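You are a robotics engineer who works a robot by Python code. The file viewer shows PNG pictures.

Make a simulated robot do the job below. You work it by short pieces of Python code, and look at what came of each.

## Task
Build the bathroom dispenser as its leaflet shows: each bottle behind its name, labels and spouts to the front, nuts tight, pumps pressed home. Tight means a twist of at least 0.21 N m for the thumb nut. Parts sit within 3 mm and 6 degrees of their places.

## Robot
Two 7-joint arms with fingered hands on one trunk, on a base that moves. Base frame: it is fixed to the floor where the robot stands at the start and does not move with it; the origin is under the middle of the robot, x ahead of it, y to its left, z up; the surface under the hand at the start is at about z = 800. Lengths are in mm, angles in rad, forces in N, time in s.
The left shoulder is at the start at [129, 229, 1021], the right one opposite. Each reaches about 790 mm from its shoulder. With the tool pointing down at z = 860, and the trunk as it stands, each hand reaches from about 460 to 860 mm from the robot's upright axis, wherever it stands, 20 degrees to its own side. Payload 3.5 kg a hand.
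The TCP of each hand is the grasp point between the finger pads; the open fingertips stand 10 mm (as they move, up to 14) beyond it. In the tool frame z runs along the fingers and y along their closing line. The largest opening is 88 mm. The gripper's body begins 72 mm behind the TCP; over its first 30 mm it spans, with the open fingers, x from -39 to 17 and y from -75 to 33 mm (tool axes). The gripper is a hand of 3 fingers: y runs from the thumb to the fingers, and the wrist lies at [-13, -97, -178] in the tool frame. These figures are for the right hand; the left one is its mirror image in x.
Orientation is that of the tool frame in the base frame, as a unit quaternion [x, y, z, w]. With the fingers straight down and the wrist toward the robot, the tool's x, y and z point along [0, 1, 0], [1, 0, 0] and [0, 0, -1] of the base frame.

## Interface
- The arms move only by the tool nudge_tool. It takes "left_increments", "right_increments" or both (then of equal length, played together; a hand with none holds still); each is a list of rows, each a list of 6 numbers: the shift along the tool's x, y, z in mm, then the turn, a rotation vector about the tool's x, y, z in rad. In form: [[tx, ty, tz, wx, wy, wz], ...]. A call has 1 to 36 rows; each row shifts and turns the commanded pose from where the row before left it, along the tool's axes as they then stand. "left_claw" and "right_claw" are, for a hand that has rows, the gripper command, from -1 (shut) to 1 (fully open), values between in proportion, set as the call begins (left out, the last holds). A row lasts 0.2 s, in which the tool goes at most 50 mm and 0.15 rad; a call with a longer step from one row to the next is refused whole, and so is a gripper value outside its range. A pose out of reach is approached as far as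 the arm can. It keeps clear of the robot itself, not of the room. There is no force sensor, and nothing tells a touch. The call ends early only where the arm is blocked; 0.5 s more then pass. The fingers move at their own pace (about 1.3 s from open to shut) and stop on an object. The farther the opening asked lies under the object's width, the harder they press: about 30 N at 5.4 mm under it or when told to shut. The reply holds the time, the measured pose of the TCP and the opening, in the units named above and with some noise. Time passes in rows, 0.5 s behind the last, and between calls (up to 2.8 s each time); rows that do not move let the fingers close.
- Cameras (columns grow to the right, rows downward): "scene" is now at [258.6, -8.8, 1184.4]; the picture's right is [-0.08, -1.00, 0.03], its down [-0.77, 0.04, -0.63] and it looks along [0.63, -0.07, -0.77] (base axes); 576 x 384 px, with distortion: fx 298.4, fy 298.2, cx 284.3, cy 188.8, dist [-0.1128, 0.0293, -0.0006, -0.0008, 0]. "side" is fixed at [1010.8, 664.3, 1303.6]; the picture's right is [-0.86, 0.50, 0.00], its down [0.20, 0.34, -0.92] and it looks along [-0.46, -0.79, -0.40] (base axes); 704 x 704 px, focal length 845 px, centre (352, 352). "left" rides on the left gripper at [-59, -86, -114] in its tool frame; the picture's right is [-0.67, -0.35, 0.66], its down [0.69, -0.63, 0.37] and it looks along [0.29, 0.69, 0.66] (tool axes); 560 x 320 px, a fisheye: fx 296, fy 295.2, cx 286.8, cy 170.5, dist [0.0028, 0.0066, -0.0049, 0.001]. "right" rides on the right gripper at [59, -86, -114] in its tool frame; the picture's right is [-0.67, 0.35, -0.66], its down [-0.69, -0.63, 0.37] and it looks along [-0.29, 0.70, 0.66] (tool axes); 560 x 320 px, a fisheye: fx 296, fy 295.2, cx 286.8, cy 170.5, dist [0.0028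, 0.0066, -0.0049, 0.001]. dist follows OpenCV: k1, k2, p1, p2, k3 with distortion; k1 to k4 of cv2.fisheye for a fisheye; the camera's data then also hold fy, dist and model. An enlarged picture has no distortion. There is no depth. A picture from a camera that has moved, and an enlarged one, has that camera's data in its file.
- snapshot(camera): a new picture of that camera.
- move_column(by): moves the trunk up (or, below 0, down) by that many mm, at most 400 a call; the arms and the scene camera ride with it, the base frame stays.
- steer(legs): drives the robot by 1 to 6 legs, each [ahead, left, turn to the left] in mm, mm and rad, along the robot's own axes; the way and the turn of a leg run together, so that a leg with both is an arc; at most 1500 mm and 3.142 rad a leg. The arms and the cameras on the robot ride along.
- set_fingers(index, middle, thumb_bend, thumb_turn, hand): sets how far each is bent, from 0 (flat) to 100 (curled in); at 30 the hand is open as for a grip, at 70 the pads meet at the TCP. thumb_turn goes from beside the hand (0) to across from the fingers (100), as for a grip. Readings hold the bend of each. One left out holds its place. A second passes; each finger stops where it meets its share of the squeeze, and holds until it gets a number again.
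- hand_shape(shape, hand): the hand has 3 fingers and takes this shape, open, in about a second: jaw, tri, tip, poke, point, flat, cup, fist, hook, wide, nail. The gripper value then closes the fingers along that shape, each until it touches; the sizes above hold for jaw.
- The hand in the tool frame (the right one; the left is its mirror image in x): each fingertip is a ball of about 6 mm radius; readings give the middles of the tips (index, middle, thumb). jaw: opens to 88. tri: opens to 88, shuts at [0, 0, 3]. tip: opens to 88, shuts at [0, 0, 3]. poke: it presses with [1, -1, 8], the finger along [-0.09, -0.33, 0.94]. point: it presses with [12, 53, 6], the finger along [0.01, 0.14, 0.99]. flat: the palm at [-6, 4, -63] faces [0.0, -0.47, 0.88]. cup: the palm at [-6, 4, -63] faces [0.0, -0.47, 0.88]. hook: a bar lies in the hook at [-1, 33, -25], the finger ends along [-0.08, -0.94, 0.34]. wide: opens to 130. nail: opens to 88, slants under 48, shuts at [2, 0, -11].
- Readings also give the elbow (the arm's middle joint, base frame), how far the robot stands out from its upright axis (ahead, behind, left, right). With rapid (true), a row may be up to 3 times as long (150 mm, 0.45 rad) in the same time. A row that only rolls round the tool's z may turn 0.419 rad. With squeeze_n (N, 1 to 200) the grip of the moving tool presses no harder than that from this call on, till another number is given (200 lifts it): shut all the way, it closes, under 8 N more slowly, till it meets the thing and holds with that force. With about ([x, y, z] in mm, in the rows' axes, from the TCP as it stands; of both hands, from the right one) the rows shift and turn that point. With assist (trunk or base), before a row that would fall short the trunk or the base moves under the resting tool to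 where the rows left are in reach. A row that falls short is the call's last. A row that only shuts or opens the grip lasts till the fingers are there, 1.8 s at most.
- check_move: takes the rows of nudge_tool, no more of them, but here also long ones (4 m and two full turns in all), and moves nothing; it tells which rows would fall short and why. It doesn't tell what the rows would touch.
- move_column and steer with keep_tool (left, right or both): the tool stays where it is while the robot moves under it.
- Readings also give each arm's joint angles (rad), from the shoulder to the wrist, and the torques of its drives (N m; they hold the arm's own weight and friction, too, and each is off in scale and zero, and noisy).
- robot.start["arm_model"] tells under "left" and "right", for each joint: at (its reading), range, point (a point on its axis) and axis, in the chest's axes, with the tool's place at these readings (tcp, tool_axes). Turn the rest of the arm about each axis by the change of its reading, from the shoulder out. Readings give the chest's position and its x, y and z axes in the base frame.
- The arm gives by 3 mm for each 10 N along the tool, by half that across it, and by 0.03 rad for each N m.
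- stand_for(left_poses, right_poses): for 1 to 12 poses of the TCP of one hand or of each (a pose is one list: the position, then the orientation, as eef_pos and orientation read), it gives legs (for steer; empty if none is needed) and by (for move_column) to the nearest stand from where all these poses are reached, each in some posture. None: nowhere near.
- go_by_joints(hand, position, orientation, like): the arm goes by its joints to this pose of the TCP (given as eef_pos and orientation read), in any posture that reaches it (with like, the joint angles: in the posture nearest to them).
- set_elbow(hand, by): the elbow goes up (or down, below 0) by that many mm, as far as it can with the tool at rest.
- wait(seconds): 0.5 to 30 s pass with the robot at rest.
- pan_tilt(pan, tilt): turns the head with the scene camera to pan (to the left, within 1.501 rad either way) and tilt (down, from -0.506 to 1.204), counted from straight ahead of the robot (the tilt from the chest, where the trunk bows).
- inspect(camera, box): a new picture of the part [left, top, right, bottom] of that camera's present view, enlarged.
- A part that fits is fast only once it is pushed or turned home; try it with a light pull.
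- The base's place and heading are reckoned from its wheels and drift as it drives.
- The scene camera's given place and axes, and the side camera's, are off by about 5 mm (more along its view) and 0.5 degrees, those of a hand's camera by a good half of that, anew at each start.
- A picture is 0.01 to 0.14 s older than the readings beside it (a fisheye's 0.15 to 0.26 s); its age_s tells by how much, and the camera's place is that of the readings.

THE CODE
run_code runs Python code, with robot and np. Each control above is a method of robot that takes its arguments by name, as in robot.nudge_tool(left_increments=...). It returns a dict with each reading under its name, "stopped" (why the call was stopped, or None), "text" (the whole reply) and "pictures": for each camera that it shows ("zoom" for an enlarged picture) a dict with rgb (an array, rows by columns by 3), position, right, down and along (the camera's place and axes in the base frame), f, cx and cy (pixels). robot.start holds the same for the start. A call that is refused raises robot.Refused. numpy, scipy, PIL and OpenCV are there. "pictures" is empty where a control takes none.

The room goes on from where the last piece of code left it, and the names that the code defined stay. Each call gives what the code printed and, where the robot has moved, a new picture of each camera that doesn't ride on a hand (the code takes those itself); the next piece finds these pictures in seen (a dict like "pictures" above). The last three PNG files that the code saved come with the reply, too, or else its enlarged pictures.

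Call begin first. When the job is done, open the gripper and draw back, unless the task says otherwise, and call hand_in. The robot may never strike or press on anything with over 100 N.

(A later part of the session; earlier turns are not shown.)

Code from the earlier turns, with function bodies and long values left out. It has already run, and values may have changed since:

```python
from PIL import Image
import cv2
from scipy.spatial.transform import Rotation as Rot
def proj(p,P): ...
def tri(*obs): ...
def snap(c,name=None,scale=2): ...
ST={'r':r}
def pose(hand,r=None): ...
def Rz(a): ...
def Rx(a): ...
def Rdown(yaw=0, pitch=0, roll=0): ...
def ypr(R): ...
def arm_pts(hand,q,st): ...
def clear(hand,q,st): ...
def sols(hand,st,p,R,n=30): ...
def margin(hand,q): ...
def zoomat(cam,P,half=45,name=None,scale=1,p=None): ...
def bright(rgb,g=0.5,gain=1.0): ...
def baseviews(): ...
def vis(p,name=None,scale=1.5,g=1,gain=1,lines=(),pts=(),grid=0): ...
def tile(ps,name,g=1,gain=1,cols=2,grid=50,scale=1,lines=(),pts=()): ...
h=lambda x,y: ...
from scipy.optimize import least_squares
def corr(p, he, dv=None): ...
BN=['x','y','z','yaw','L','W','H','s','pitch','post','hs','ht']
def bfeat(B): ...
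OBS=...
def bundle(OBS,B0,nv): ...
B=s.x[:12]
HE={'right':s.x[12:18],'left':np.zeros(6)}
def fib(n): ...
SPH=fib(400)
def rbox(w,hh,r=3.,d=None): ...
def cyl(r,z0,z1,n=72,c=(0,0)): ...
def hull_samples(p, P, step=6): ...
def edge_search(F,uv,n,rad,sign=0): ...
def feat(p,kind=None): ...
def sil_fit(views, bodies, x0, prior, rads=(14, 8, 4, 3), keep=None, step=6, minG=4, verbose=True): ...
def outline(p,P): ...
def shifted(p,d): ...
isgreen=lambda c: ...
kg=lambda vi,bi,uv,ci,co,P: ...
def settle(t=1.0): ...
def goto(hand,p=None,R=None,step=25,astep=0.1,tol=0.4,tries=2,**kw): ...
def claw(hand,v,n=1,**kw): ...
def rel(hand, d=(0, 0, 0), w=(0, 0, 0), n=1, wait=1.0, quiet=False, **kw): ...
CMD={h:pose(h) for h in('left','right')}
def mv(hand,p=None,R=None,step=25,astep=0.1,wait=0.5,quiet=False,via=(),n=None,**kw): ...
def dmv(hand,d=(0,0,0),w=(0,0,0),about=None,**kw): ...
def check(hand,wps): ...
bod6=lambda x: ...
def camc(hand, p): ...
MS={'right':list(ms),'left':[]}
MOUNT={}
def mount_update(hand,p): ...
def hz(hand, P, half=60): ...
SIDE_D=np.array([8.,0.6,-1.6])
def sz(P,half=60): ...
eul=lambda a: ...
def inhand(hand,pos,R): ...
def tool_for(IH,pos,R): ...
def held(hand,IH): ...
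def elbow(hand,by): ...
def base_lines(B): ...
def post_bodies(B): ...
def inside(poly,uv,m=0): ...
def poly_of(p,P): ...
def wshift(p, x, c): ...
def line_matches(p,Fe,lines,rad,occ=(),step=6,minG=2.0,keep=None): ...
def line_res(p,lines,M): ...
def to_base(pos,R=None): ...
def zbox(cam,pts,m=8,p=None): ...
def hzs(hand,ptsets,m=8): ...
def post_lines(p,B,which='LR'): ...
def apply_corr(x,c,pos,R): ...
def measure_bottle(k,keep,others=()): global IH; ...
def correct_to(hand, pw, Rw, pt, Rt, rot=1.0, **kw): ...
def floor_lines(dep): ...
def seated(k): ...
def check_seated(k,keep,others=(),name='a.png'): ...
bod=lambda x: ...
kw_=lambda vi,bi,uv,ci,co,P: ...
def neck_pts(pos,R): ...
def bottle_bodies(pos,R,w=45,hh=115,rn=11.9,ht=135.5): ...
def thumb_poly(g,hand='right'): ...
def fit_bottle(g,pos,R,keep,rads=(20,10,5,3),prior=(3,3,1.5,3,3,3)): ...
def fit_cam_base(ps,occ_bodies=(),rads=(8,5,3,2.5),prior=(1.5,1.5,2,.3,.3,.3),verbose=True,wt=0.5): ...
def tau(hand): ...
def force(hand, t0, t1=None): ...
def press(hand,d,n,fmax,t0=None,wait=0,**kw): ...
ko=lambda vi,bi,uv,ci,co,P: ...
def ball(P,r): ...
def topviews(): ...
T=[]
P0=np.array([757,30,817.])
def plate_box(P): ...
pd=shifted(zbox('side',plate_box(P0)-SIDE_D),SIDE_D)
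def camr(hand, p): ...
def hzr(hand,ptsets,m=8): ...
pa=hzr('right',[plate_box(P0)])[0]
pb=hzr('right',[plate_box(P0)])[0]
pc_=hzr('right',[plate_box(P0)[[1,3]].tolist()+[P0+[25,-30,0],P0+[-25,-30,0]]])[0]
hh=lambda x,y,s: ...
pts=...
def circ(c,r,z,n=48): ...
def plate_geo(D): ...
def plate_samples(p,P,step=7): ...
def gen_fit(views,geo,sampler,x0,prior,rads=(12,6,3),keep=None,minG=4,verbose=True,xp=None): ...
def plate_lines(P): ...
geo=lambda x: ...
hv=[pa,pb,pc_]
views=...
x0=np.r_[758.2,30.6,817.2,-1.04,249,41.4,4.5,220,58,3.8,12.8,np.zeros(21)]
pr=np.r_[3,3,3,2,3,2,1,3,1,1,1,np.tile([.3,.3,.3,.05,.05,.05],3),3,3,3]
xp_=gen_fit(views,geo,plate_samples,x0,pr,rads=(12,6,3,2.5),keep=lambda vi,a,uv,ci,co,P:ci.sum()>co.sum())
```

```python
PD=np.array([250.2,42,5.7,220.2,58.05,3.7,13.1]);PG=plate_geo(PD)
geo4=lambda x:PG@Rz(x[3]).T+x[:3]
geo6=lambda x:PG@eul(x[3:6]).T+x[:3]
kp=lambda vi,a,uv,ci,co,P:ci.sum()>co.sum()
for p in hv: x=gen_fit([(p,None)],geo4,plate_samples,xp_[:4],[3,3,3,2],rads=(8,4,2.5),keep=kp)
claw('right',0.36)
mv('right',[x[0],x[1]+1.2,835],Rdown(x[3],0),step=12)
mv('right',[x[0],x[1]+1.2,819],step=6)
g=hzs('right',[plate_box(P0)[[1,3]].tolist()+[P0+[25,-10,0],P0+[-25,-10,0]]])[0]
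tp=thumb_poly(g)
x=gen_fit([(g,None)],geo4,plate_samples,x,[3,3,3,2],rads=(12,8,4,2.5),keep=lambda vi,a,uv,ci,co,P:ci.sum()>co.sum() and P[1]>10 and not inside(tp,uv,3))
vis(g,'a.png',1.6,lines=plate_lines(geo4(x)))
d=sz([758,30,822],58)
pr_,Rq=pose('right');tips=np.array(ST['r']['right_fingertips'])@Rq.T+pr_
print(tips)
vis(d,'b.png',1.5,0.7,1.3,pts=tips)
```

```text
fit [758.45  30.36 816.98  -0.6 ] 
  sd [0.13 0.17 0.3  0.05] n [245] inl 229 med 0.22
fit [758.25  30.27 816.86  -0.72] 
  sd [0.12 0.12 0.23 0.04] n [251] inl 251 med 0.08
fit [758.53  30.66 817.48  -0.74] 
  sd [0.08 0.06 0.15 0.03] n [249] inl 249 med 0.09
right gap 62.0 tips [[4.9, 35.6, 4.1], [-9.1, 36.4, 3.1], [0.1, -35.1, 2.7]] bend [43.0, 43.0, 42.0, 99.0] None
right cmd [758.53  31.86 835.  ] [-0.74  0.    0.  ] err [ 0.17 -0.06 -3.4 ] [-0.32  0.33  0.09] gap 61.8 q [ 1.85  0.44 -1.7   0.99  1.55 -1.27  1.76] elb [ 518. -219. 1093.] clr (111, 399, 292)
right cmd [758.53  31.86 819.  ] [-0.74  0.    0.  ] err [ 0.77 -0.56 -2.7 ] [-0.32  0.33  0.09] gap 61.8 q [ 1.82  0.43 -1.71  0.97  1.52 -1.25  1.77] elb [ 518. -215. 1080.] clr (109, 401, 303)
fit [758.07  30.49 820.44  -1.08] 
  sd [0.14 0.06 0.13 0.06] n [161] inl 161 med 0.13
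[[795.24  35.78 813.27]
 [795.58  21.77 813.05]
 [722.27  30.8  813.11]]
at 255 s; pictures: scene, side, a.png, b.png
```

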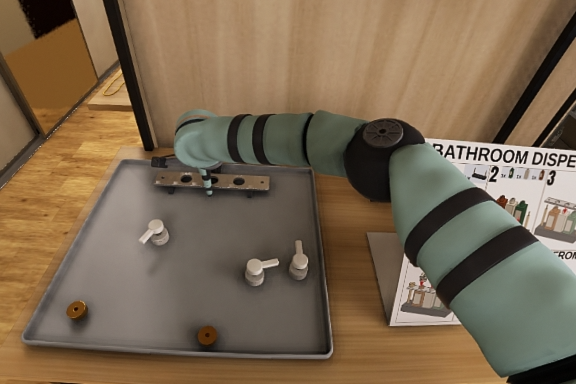

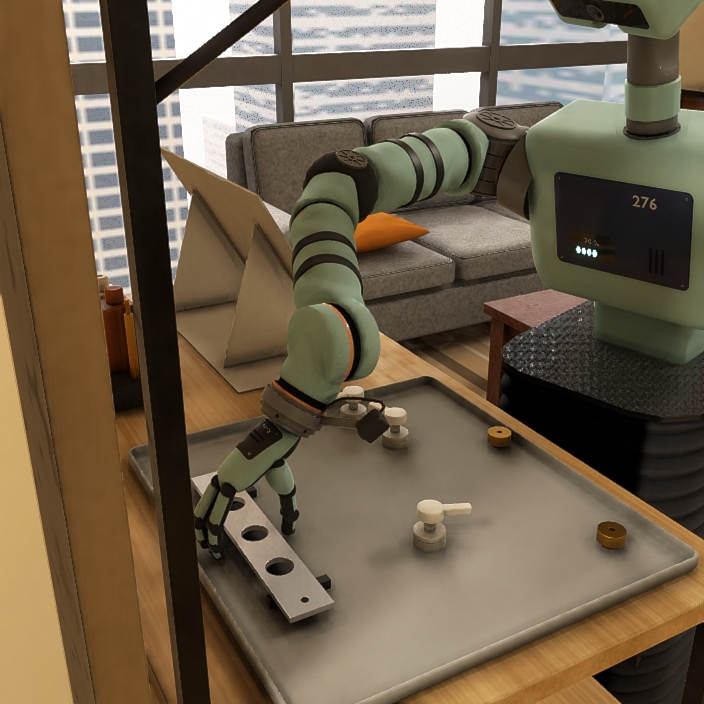

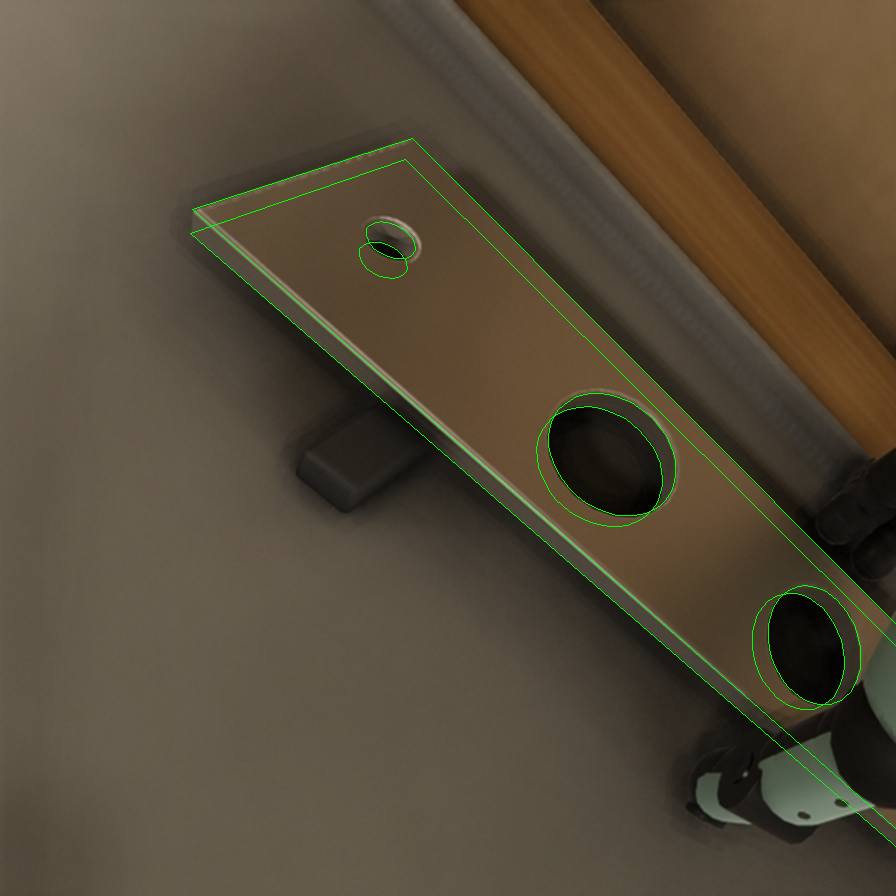

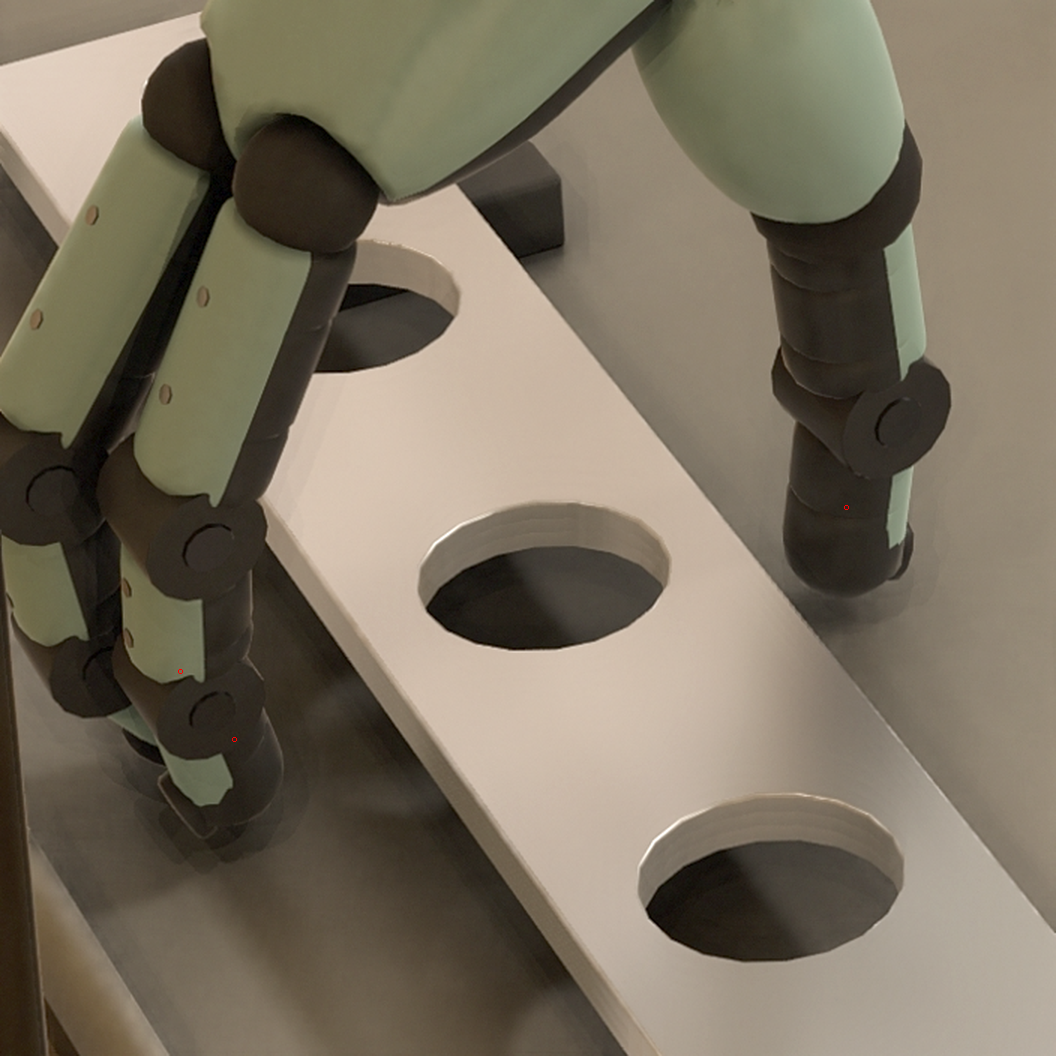

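```python
dmv('right',(0,0,4),step=4)
pc,Rc=CMD['right'];tt=np.array(ST['r']['right_fingertips']);print(tt)
tipsw=tt@Rc.T+pc
gs_=hzs('right',[ball(tipsw[2],10),np.r_[ball(tipsw[0],10),ball(tipsw[1],10)]])
def sph_out(p,c,r=6): return outline(p,SPH*r+c)
ims=[vis(g,None,1.4,0.5,2,lines=[sph_out(g,c) for c in tipsw],grid=50) for g in gs_]
o=Image.new('RGB',(ims[0].width*2,ims[0].height));o.paste(ims[0],(0,0));o.paste(ims[1],(ims[0].width,0));o.save('a.png')
print(MOUNT['right'][1],len(MS['right']),HE['right'])
d=sz([758,30,822],58)
pr_,Rq=pose('right');tips=tt@Rq.T+pr_
vis(d,'b.png',1.5,0.7,1.3,lines=[sph_out(d,c) for c in tips]+plate_lines(geo4(xp_)))
```

```text
right cmd [758.53  31.86 823.  ] [-0.74  0.    0.  ] err [ 0.07 -0.76 -2.7 ] [-0.32  0.33  0.09] gap 61.8 q [ 1.83  0.43 -1.7   0.98  1.52 -1.25  1.77] elb [ 518. -221. 1082.] clr (109, 400, 300)
[[  4.9  35.9   2.8]
 [ -9.1  36.4   3.1]
 [ -0.9 -37.    3.4]]
[  58.41  -85.66 -114.51] 38 [-0.67  0.64 -1.19  0.   -0.   -0.  ]
at 256 s; pictures: scene, side, a.png, b.png
```

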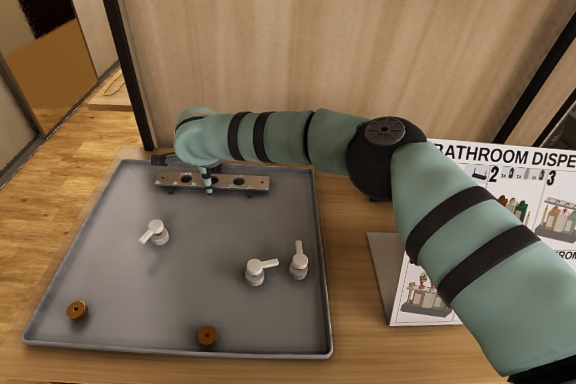

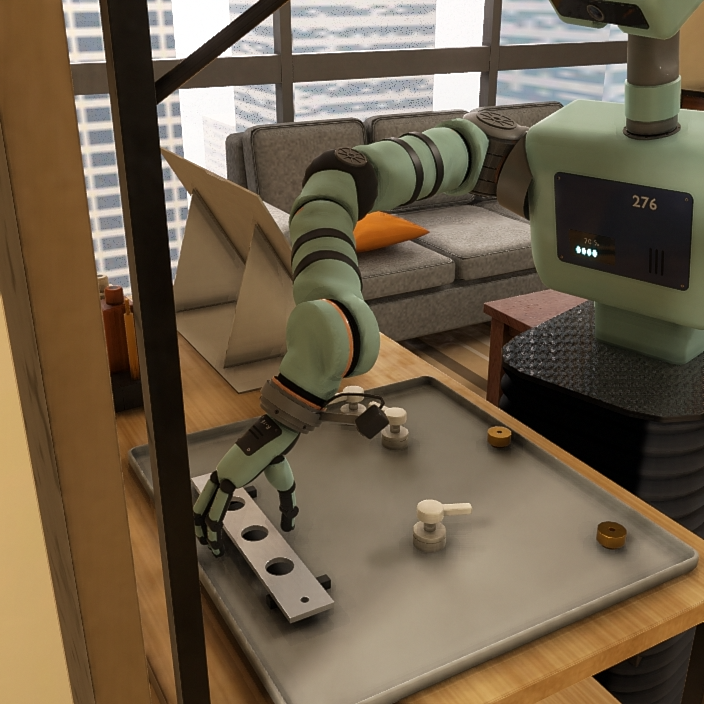

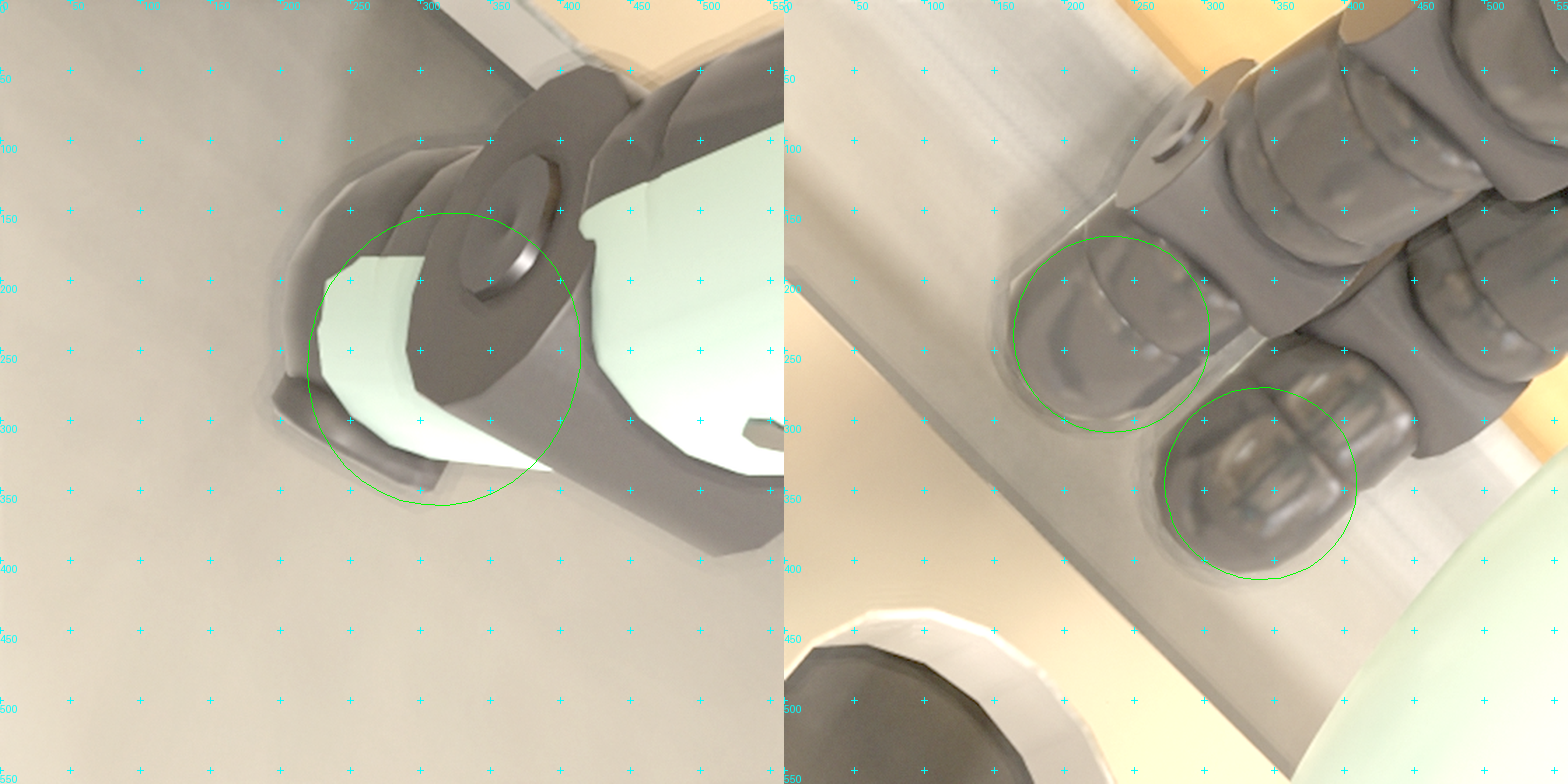

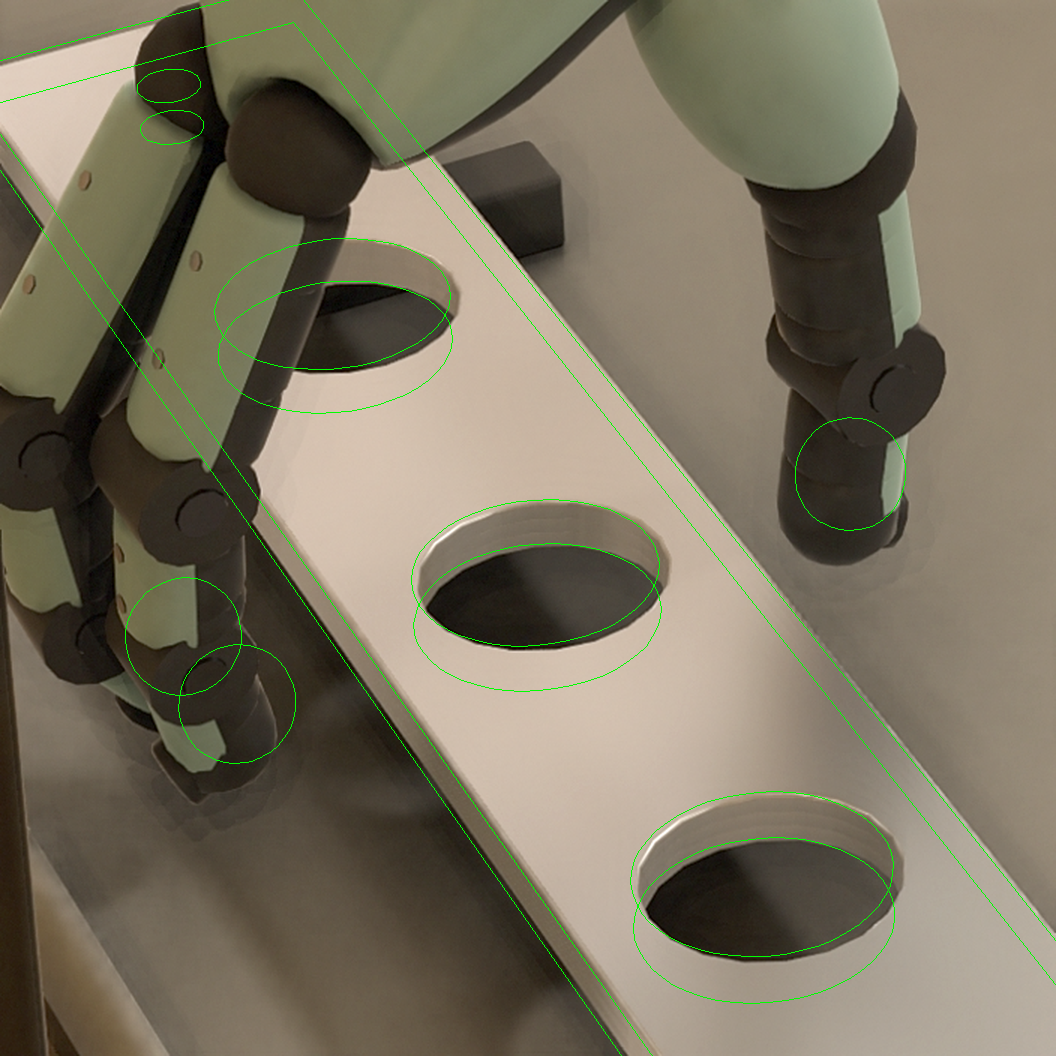

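```python
dHE=np.array([0.35,0.54,-3.6,0,0,0]); HE['right']=HE['right']+dHE
SIDE_D=SIDE_D+np.array([-2.7,0.4,2.4])+np.array([0.65,-0.54,0.4])
def fit_plate(x0,prior,rads=(12,8,4,2.5),six=False,occ=()):
    P=(geo6 if six else geo4)(x0)
    g=hzs('right',[np.r_[P[[2,3,6,7]],P[8+96*3:8+96*4:6]]])[0]
    tp=thumb_poly(g)
    x=gen_fit([(g,None)],geo6 if six else geo4,plate_samples,x0,prior,rads=rads,keep=lambda vi,a,uv,ci,co,P:ci.sum()>co.sum() and P[1]>x0[1]-12 and not inside(tp,uv,3))
    return x,g
x,g=fit_plate(np.r_[755.4,30.9,822.8,-1],[3,3,3,2])
print('plate rel tcp',x[:3]-CMD['right'][0])
mv('right',[x[0]+0.4,x[1]+1.2,x[2]-2.85+3.0],Rdown(x[3],0),step=3)
x,g=fit_plate(x,[3,3,3,2]);print('plate rel tcp',x[:3]-CMD['right'][0])
claw('right',-1,squeeze_n=20); settle(1)
print(ST['r']['right_finger_gap'],ST['r']['right_fingertips'])
x,g=fit_plate(np.r_[x,0,0],[3,3,3,3,3,3],six=True)
vis(g,'a.png',1.5,lines=plate_lines(geo6(x)))
d=sz([756,30,824],58);vis(d,'b.png',1.3,0.7,1.3)
```

```text
fit [754.86  31.37 822.76  -1.08] 
  sd [0.13 0.06 0.12 0.06] n [167] inl 167 med 0.12
plate rel tcp [-3.67 -0.49 -0.24]
right cmd [755.26  32.57 822.91] [-1.08  0.    0.  ] err [ 1.64 -0.57 -2.61] [-0.32  0.33 -0.05] gap 61.8 q [ 1.83  0.43 -1.7   0.98  1.53 -1.26  1.78] elb [ 520. -216. 1084.] clr (110, 402, 300)
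fit [753.81  30.93 822.22  -1.01] 
  sd [0.13 0.06 0.12 0.06] n [170] inl 170 med 0.13
plate rel tcp [-1.46 -1.64 -0.69]
right gap 34.5 tips [[4.2, 22.3, 3.2], [-9.9, 22.8, 3.2], [0.0, -25.7, 2.1]] bend [55.0, 55.0, 55.0, 100.0] None
33.1 [[4.2, 22.3, 3.2], [-9.9, 22.8, 3.2], [0.0, -25.7, 2.1]]
fit [753.05  30.8  821.92  -1.12  -0.31   0.21] 
  sd [0.26 0.08 0.31 0.16 0.19 0.19] n [157] inl 157 med 0.12
at 260 s; pictures: scene, side, a.png, b.png
```

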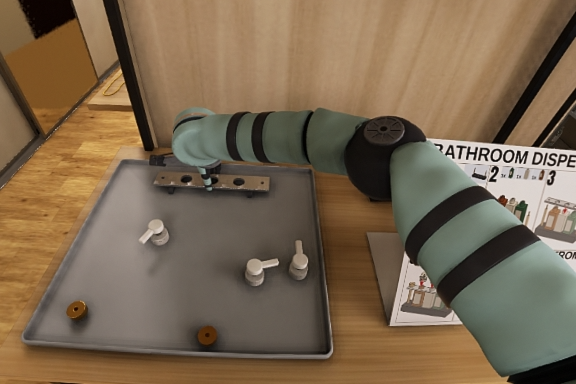

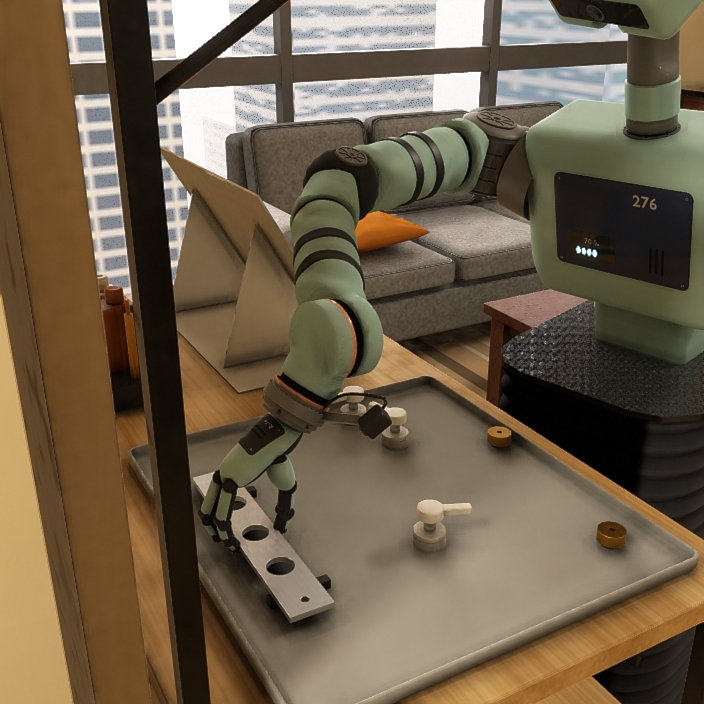

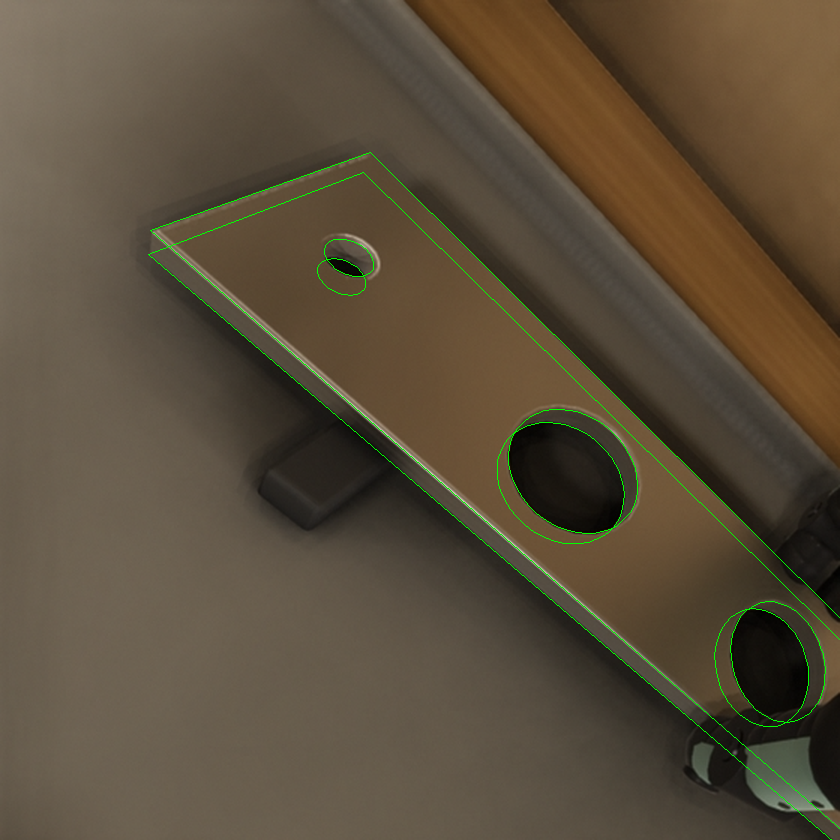

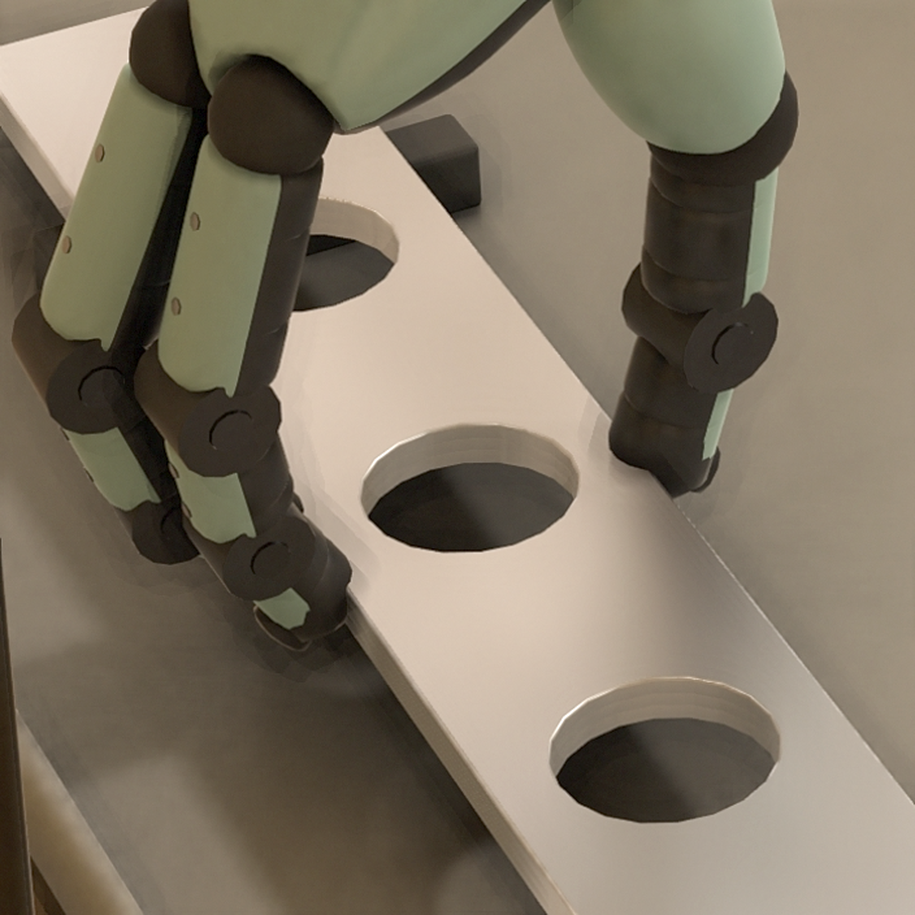

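```python
IH=inhand('right',x[:3],eul(x[3:6]))
def plate_now(prior=(2,2,2,2,2,2),rads=(20,10,5,2.5)):
    global IH
    pos,R=held('right',IH)
    x,g=fit_plate(np.r_[pos,Rot.from_matrix(R).as_euler('ZYX',degrees=True)],prior,rads,six=True)
    IH=inhand('right',x[:3],eul(x[3:6])); return x,g
dmv('right',(0,0,12),step=4)
x,g=plate_now(); print(x[:3]-CMD['right'][0])
settle(3)
x,g=plate_now(); print(x[:3]-CMD['right'][0])
vis(g,'a.png',1.2,lines=plate_lines(geo6(x)))
d=shifted(zbox('side',plate_box(x[:3])-SIDE_D),SIDE_D);vis(d,'b.png',1.3,lines=plate_lines(geo6(x)))
# base refit
HE0=HE['right']-dHE
OBS2=list(OBS)
un=lambda p:corr(p,-HE0)
OBS2+=[(3,un(T[0]['L']),'studL',325,243),(3,un(T[0]['L']),'shL',354,357),(4,un(T[1]['R']),'studR',325.5,272),(4,un(T[1]['R']),'shR',262,305),
 (5,un(T[2]['L']),'studL',344,254),(5,un(T[2]['L']),'shL',285,340),(5,un(T[2]['R']),'studR',346.5,522),(5,un(T[2]['R']),'shR',259,467)]
for i,c_ in ((0,{'FL':(122,239),'BL':(288,141),'FR':(585,579)}),(2,{'FL':(271,858-728)})):
    for k_,(u,v) in c_.items(): OBS2.append((3+i,un(T[i]['all']),k_,*hh(u,v,1.3)))
OBS2=[(i,shifted(p,np.array([0.8,-0.8,-2.0])) if i>=3 else p,k_,u,v) for i,p,k_,u,v in OBS2]
def res(z):
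    B_=z[:12];he=z[12:18];dv=z[18:].reshape(-1,6);F_=bfeat(B_);r=[]
    for i,p,k_,u,v in OBS2:
        r+=list((proj(corr(p,he,dv[i]),F_[k_])-[u,v])/(0.7 if p['f']<1200 else 1.5))
    r+=list((he[:3]-HE['right'][:3])/0.7)+list((he[3:]-HE['right'][3:])/0.003)+list((dv[:,:3]/0.7).ravel())+list((dv[:,3:]/0.002).ravel())+[(B_[9]-220.2)/0.2,(B_[8]-58.05)/0.1]
    return np.array(r)
s=least_squares(res,np.r_[B,HE['right'],np.zeros(36)],x_scale=np.r_[np.ones(12),np.tile([1,1,1,.003,.003,.003],7)])
sd=np.sqrt(np.diag(np.linalg.inv(s.jac.T@s.jac)))
print(dict(zip(BN,s.x[:12].round(2))),sd[:12]);print(s.x[12:15],s.x[15:18]*1000,'rms',np.sqrt(np.mean(s.fun**2)));print(s.x[18:].reshape(-1,6)*[1,1,1,1000,1000,1000])
```

```text
right cmd [755.26  32.57 834.91] [-1.08  0.    0.  ] err [ 1.54 -1.17 -1.41] [-0.32  0.33 -0.05] gap 33.1 q [ 1.85  0.45 -1.69  1.    1.55 -1.29  1.78] elb [ 520. -221. 1092.] clr (111, 399, 291)
fit [753.01  30.84 833.75  -1.01  -0.41  -0.4 ] 
  sd [0.27 0.09 0.32 0.16 0.2  0.19] n [152] inl 152 med 0.17
[-2.25 -1.73 -1.15]
fit [753.02  30.82 833.76  -1.    -0.41  -0.33] 
  sd [0.26 0.09 0.31 0.16 0.2  0.19] n [152] inl 151 med 0.15
[-2.24 -1.74 -1.15]
{'x': np.float64(765.49), 'y': np.float64(-446.81), 'z': np.float64(835.95), 'yaw': np.float64(3.4), 'L': np.float64(249.49), 'W': np.float64(74.41), 'H': np.float64(33.56), 's': np.float64(47.2), 'pitch': np.float64(58.09), 'post': np.float64(220.16), 'hs': np.float64(89.12), 'ht': np.float64(109.44)} [0.63 0.63 0.96 0.15 0.33 0.17 0.45 0.1  0.07 0.18 0.35 0.37]
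[-0.33  0.98 -4.64] [ 4.96 -4.58 -0.7 ] rms 0.7804520303115448
[[-0.33  0.08 -0.51  0.85 -1.18 -1.08]
 [ 0.42 -0.4  -0.29 -0.59  3.53  0.18]
 [ 0.29 -0.44  0.43  2.67  0.56  0.3 ]
 [ 0.78  0.4   0.26 -1.51 -1.   -0.52]
 [-0.37 -0.13 -0.09  0.13 -0.5   0.03]
 [-0.81  0.3   0.34 -1.35 -2.04  0.85]]
at 265 s; pictures: scene, side, a.png, b.png
```

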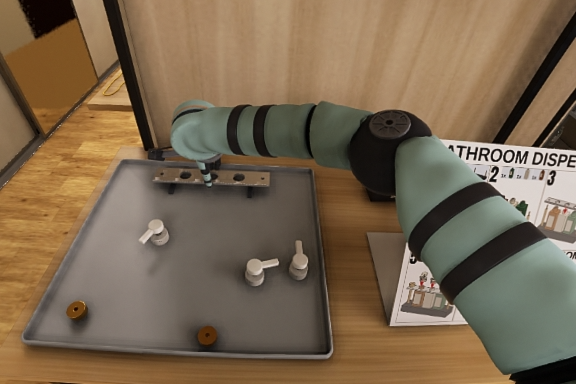

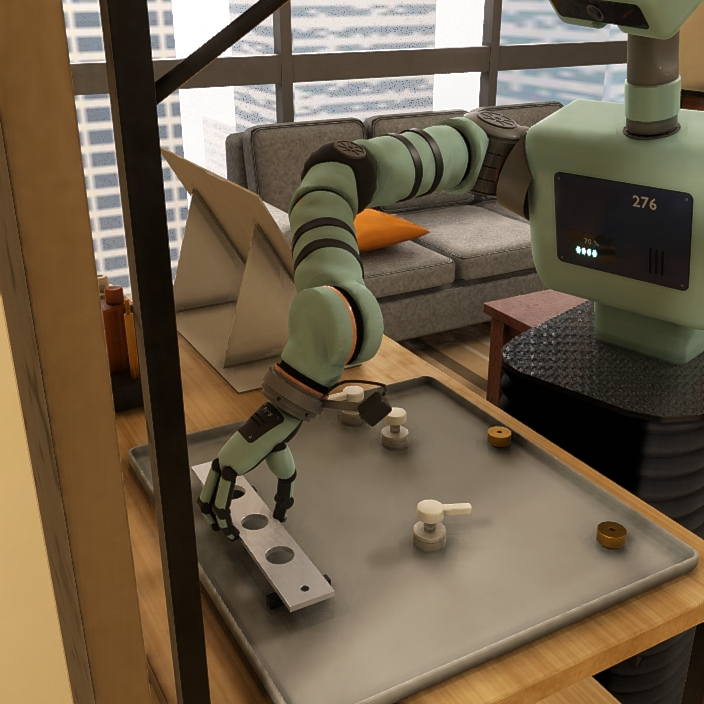

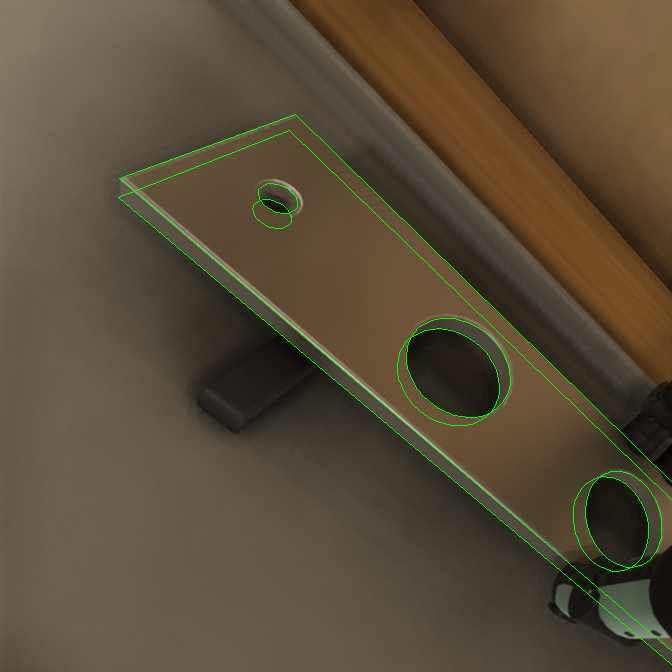

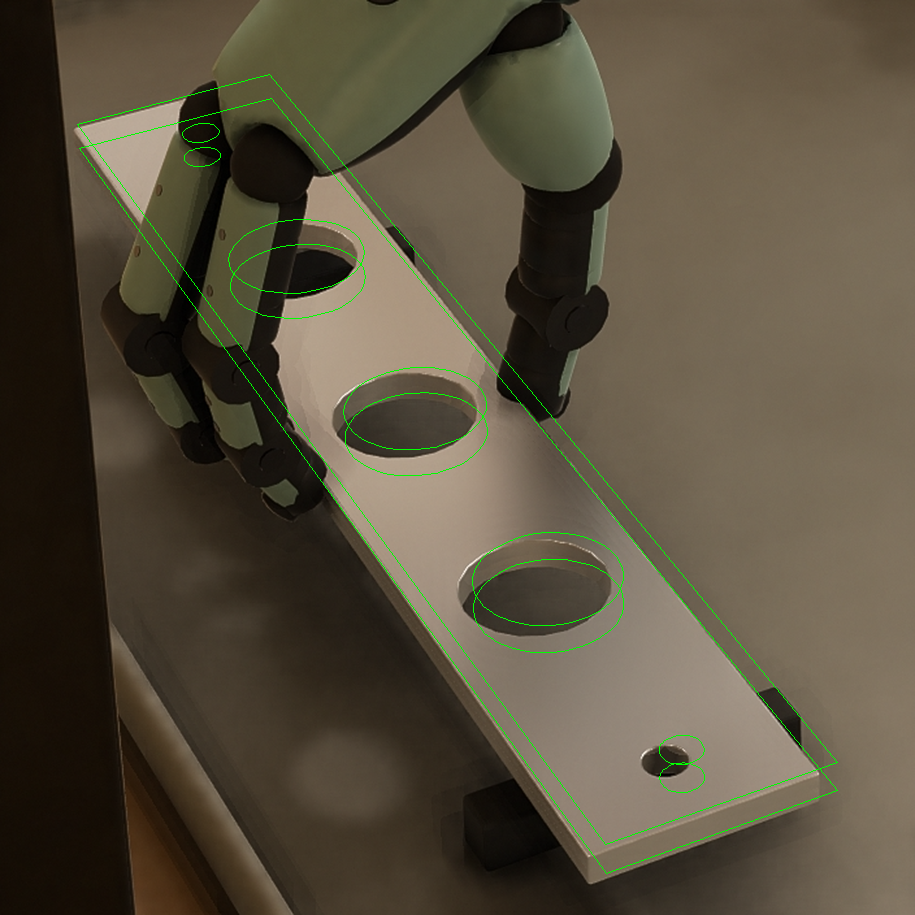

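```python
B=s.x[:12].copy();HE['right']=s.x[12:18].copy();F=bfeat(B);PR=5.35
x,g=plate_now()
ZST=F['studL'][2];print(ZST)
pt,Rt=tool_for(IH,np.r_[B[:2],ZST+5.7+40],Rz(B[3])); print(pt,ypr(Rt))
mv('right',[745,10,1000],step=15)
mv('right',[755,-200,1010],Rt,step=15)
elbow('right',60)
mv('right',pt+[0,0,15],step=15)
elbow('right',60)
mv('right',pt,step=10)
a=snap('right','a.png')
x,g=plate_now();vis(g,'b.png',1.5,lines=plate_lines(geo6(x)))
```

```text
fit [753.22  31.11 833.61  -0.93  -0.36  -0.29] 
  sd [0.26 0.09 0.31 0.16 0.2  0.19] n [152] inl 151 med 0.15
945.3885397375449
[ 767.42 -445.2   992.38] [3.25 0.37 0.29]
right cmd [ 745.   10. 1000.] [-1.08  0.    0.  ] err [ 2.5  1.1 -1.4] [-0.32  0.33  0.03] gap 33.1 q [ 2.1   0.63 -1.6   1.13  1.83 -1.56  1.74] elb [ 511. -253. 1180.] clr (154, 368, 178)
right cmd [ 755. -200. 1010.] [3.25 0.37 0.29] err [ 1.  -0.3  0.7] [-0.06  0.68  0.07] gap 32.9 q [ 1.99  1.27 -1.54  1.59  1.78 -1.42  1.44] elb [ 479. -444. 1186.] clr (134, 170, 168)
elbow [ 460. -421. 1243.] q [ 2.35  1.21 -2.08  1.59  1.88 -1.11  1.37] err [ 0.6 -0.2  0.5] clr (146, 170, 152) None
right cmd [ 767.42 -445.2  1007.38] [3.25 0.37 0.29] err [ 1.48  0.4  -3.28] [ 0.04  0.28 -0.01] gap 32.8 q [ 2.25  1.68 -2.05  1.43  2.02 -1.06  0.66] elb [ 393. -537. 1195.] clr (132, 101, 172)
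elbow [ 392. -521. 1221.] q [ 2.56  1.61 -2.49  1.42  2.12 -0.92  0.57] err [ 1.68  0.3  -3.18] clr (133, 101, 167) None
right cmd [ 767.42 -445.2   992.38] [3.25 0.37 0.29] err [ 1.18  0.5  -1.78] [ 0.04  0.28 -0.01] gap 32.1 q [ 2.49  1.62 -2.44  1.43  2.08 -0.9   0.59] elb [ 392. -526. 1215.] clr (125, 93, 179)
fit [ 765.31 -445.76  990.55    1.89    0.49    2.38] 
  sd [0.32 0.1  0.41 0.18 0.23 0.23] n [91] inl 87 med 0.09
at 282 s; pictures: scene, side, a.png, b.png
```

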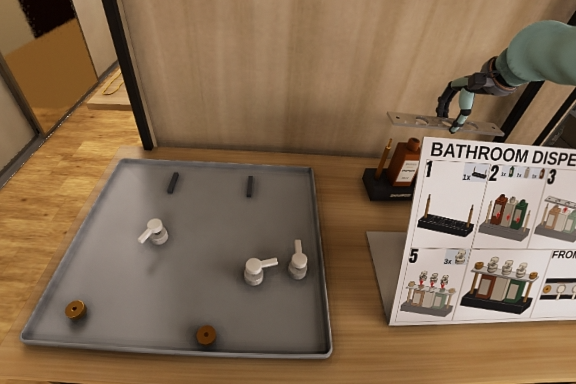

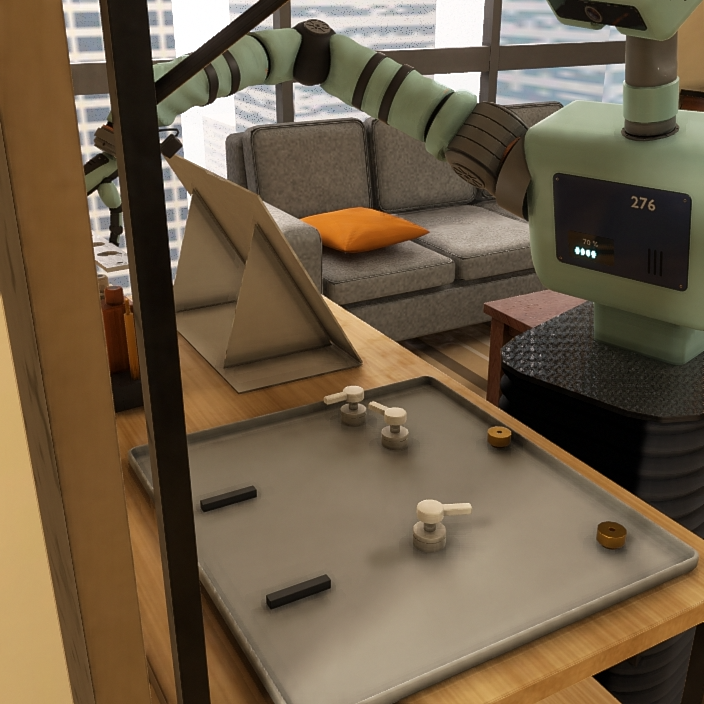

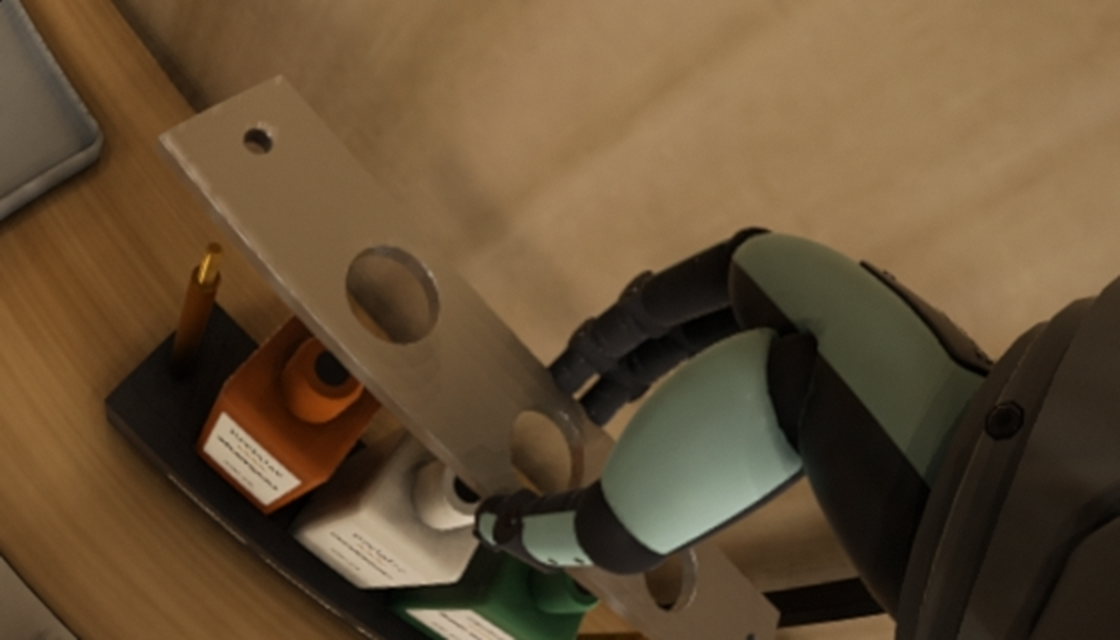

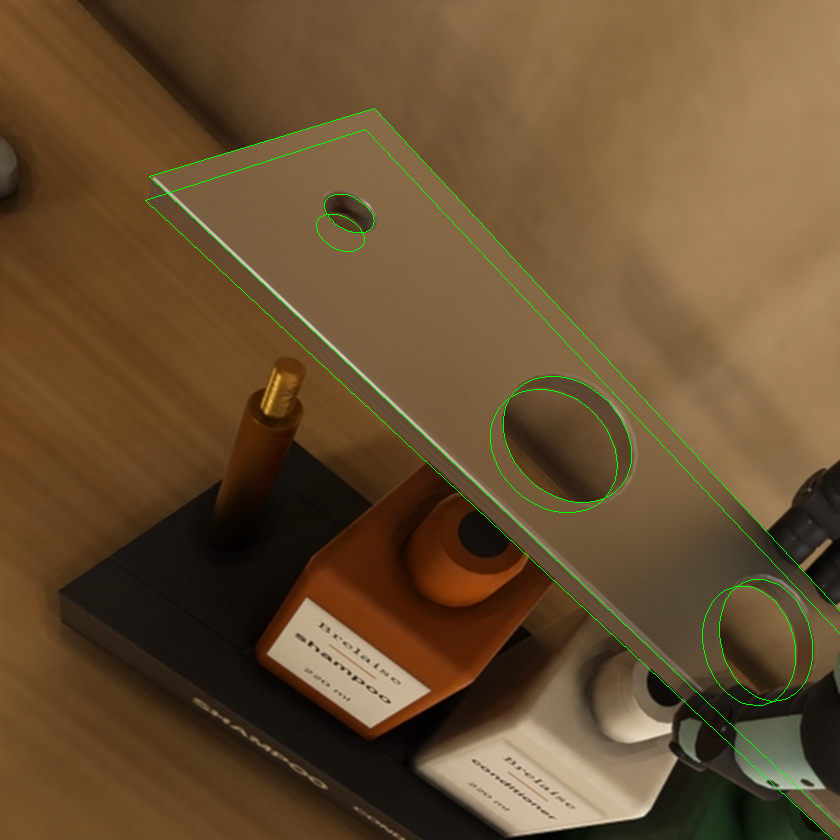

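```python
def hand_polys(g):
    pc,Rc=CMD['right']; tt=np.array(ST['r']['right_fingertips'])
    fing=np.concatenate([SPH[::8]*r+c for c,r in((tt[0],8),(tt[1],8),(tt[0]+[0,14,-25],9),(tt[1]+[0,14,-25],9))])
    return [thumb_poly(g),poly_of(g,fing@Rc.T+pc)]
def plate_fit2(x0,prior=(2,2,2,2,2,2),rads=(14,8,4,2.5)):
    P=geo6(x0)
    gs=hzs('right',[np.r_[P[[2,3,6,7]],P[8+96*3:8+96*4:6]],np.r_[P[[4,5]],P[8+96*4:8+96*5:6],P[8+96:8+96*2:6]]])
    polys=[hand_polys(g) for g in gs]
    keep=lambda vi,a,uv,ci,co,P:not any(inside(tp,uv,3) for tp in polys[vi]) and not ci[1]>ci[0]*1.01
    x=gen_fit([(g,None) for g in gs],geo6,plate_samples,x0,prior,rads=rads,keep=keep,minG=2.5)
    return x,gs
x,gs=plate_fit2(x)
tile(gs,'a.png',0.8,1.3,scale=1.4,grid=0,lines=plate_lines(geo6(x)))
hs_=zbox('scene',plate_box(x[:3]).tolist()+[F['shL']-[0,0,30]])
vis(hs_,'b.png',2,lines=plate_lines(geo6(x))+[outline(hs_,b) for b in post_bodies(B)])
```

```text
fit [ 765.53 -445.56  990.58    1.79    0.44    2.17] 
  sd [0.05 0.08 0.06 0.03 0.15 0.04] n [217, 64] inl 278 med 0.29
at 282 s; pictures: a.png, b.png
```

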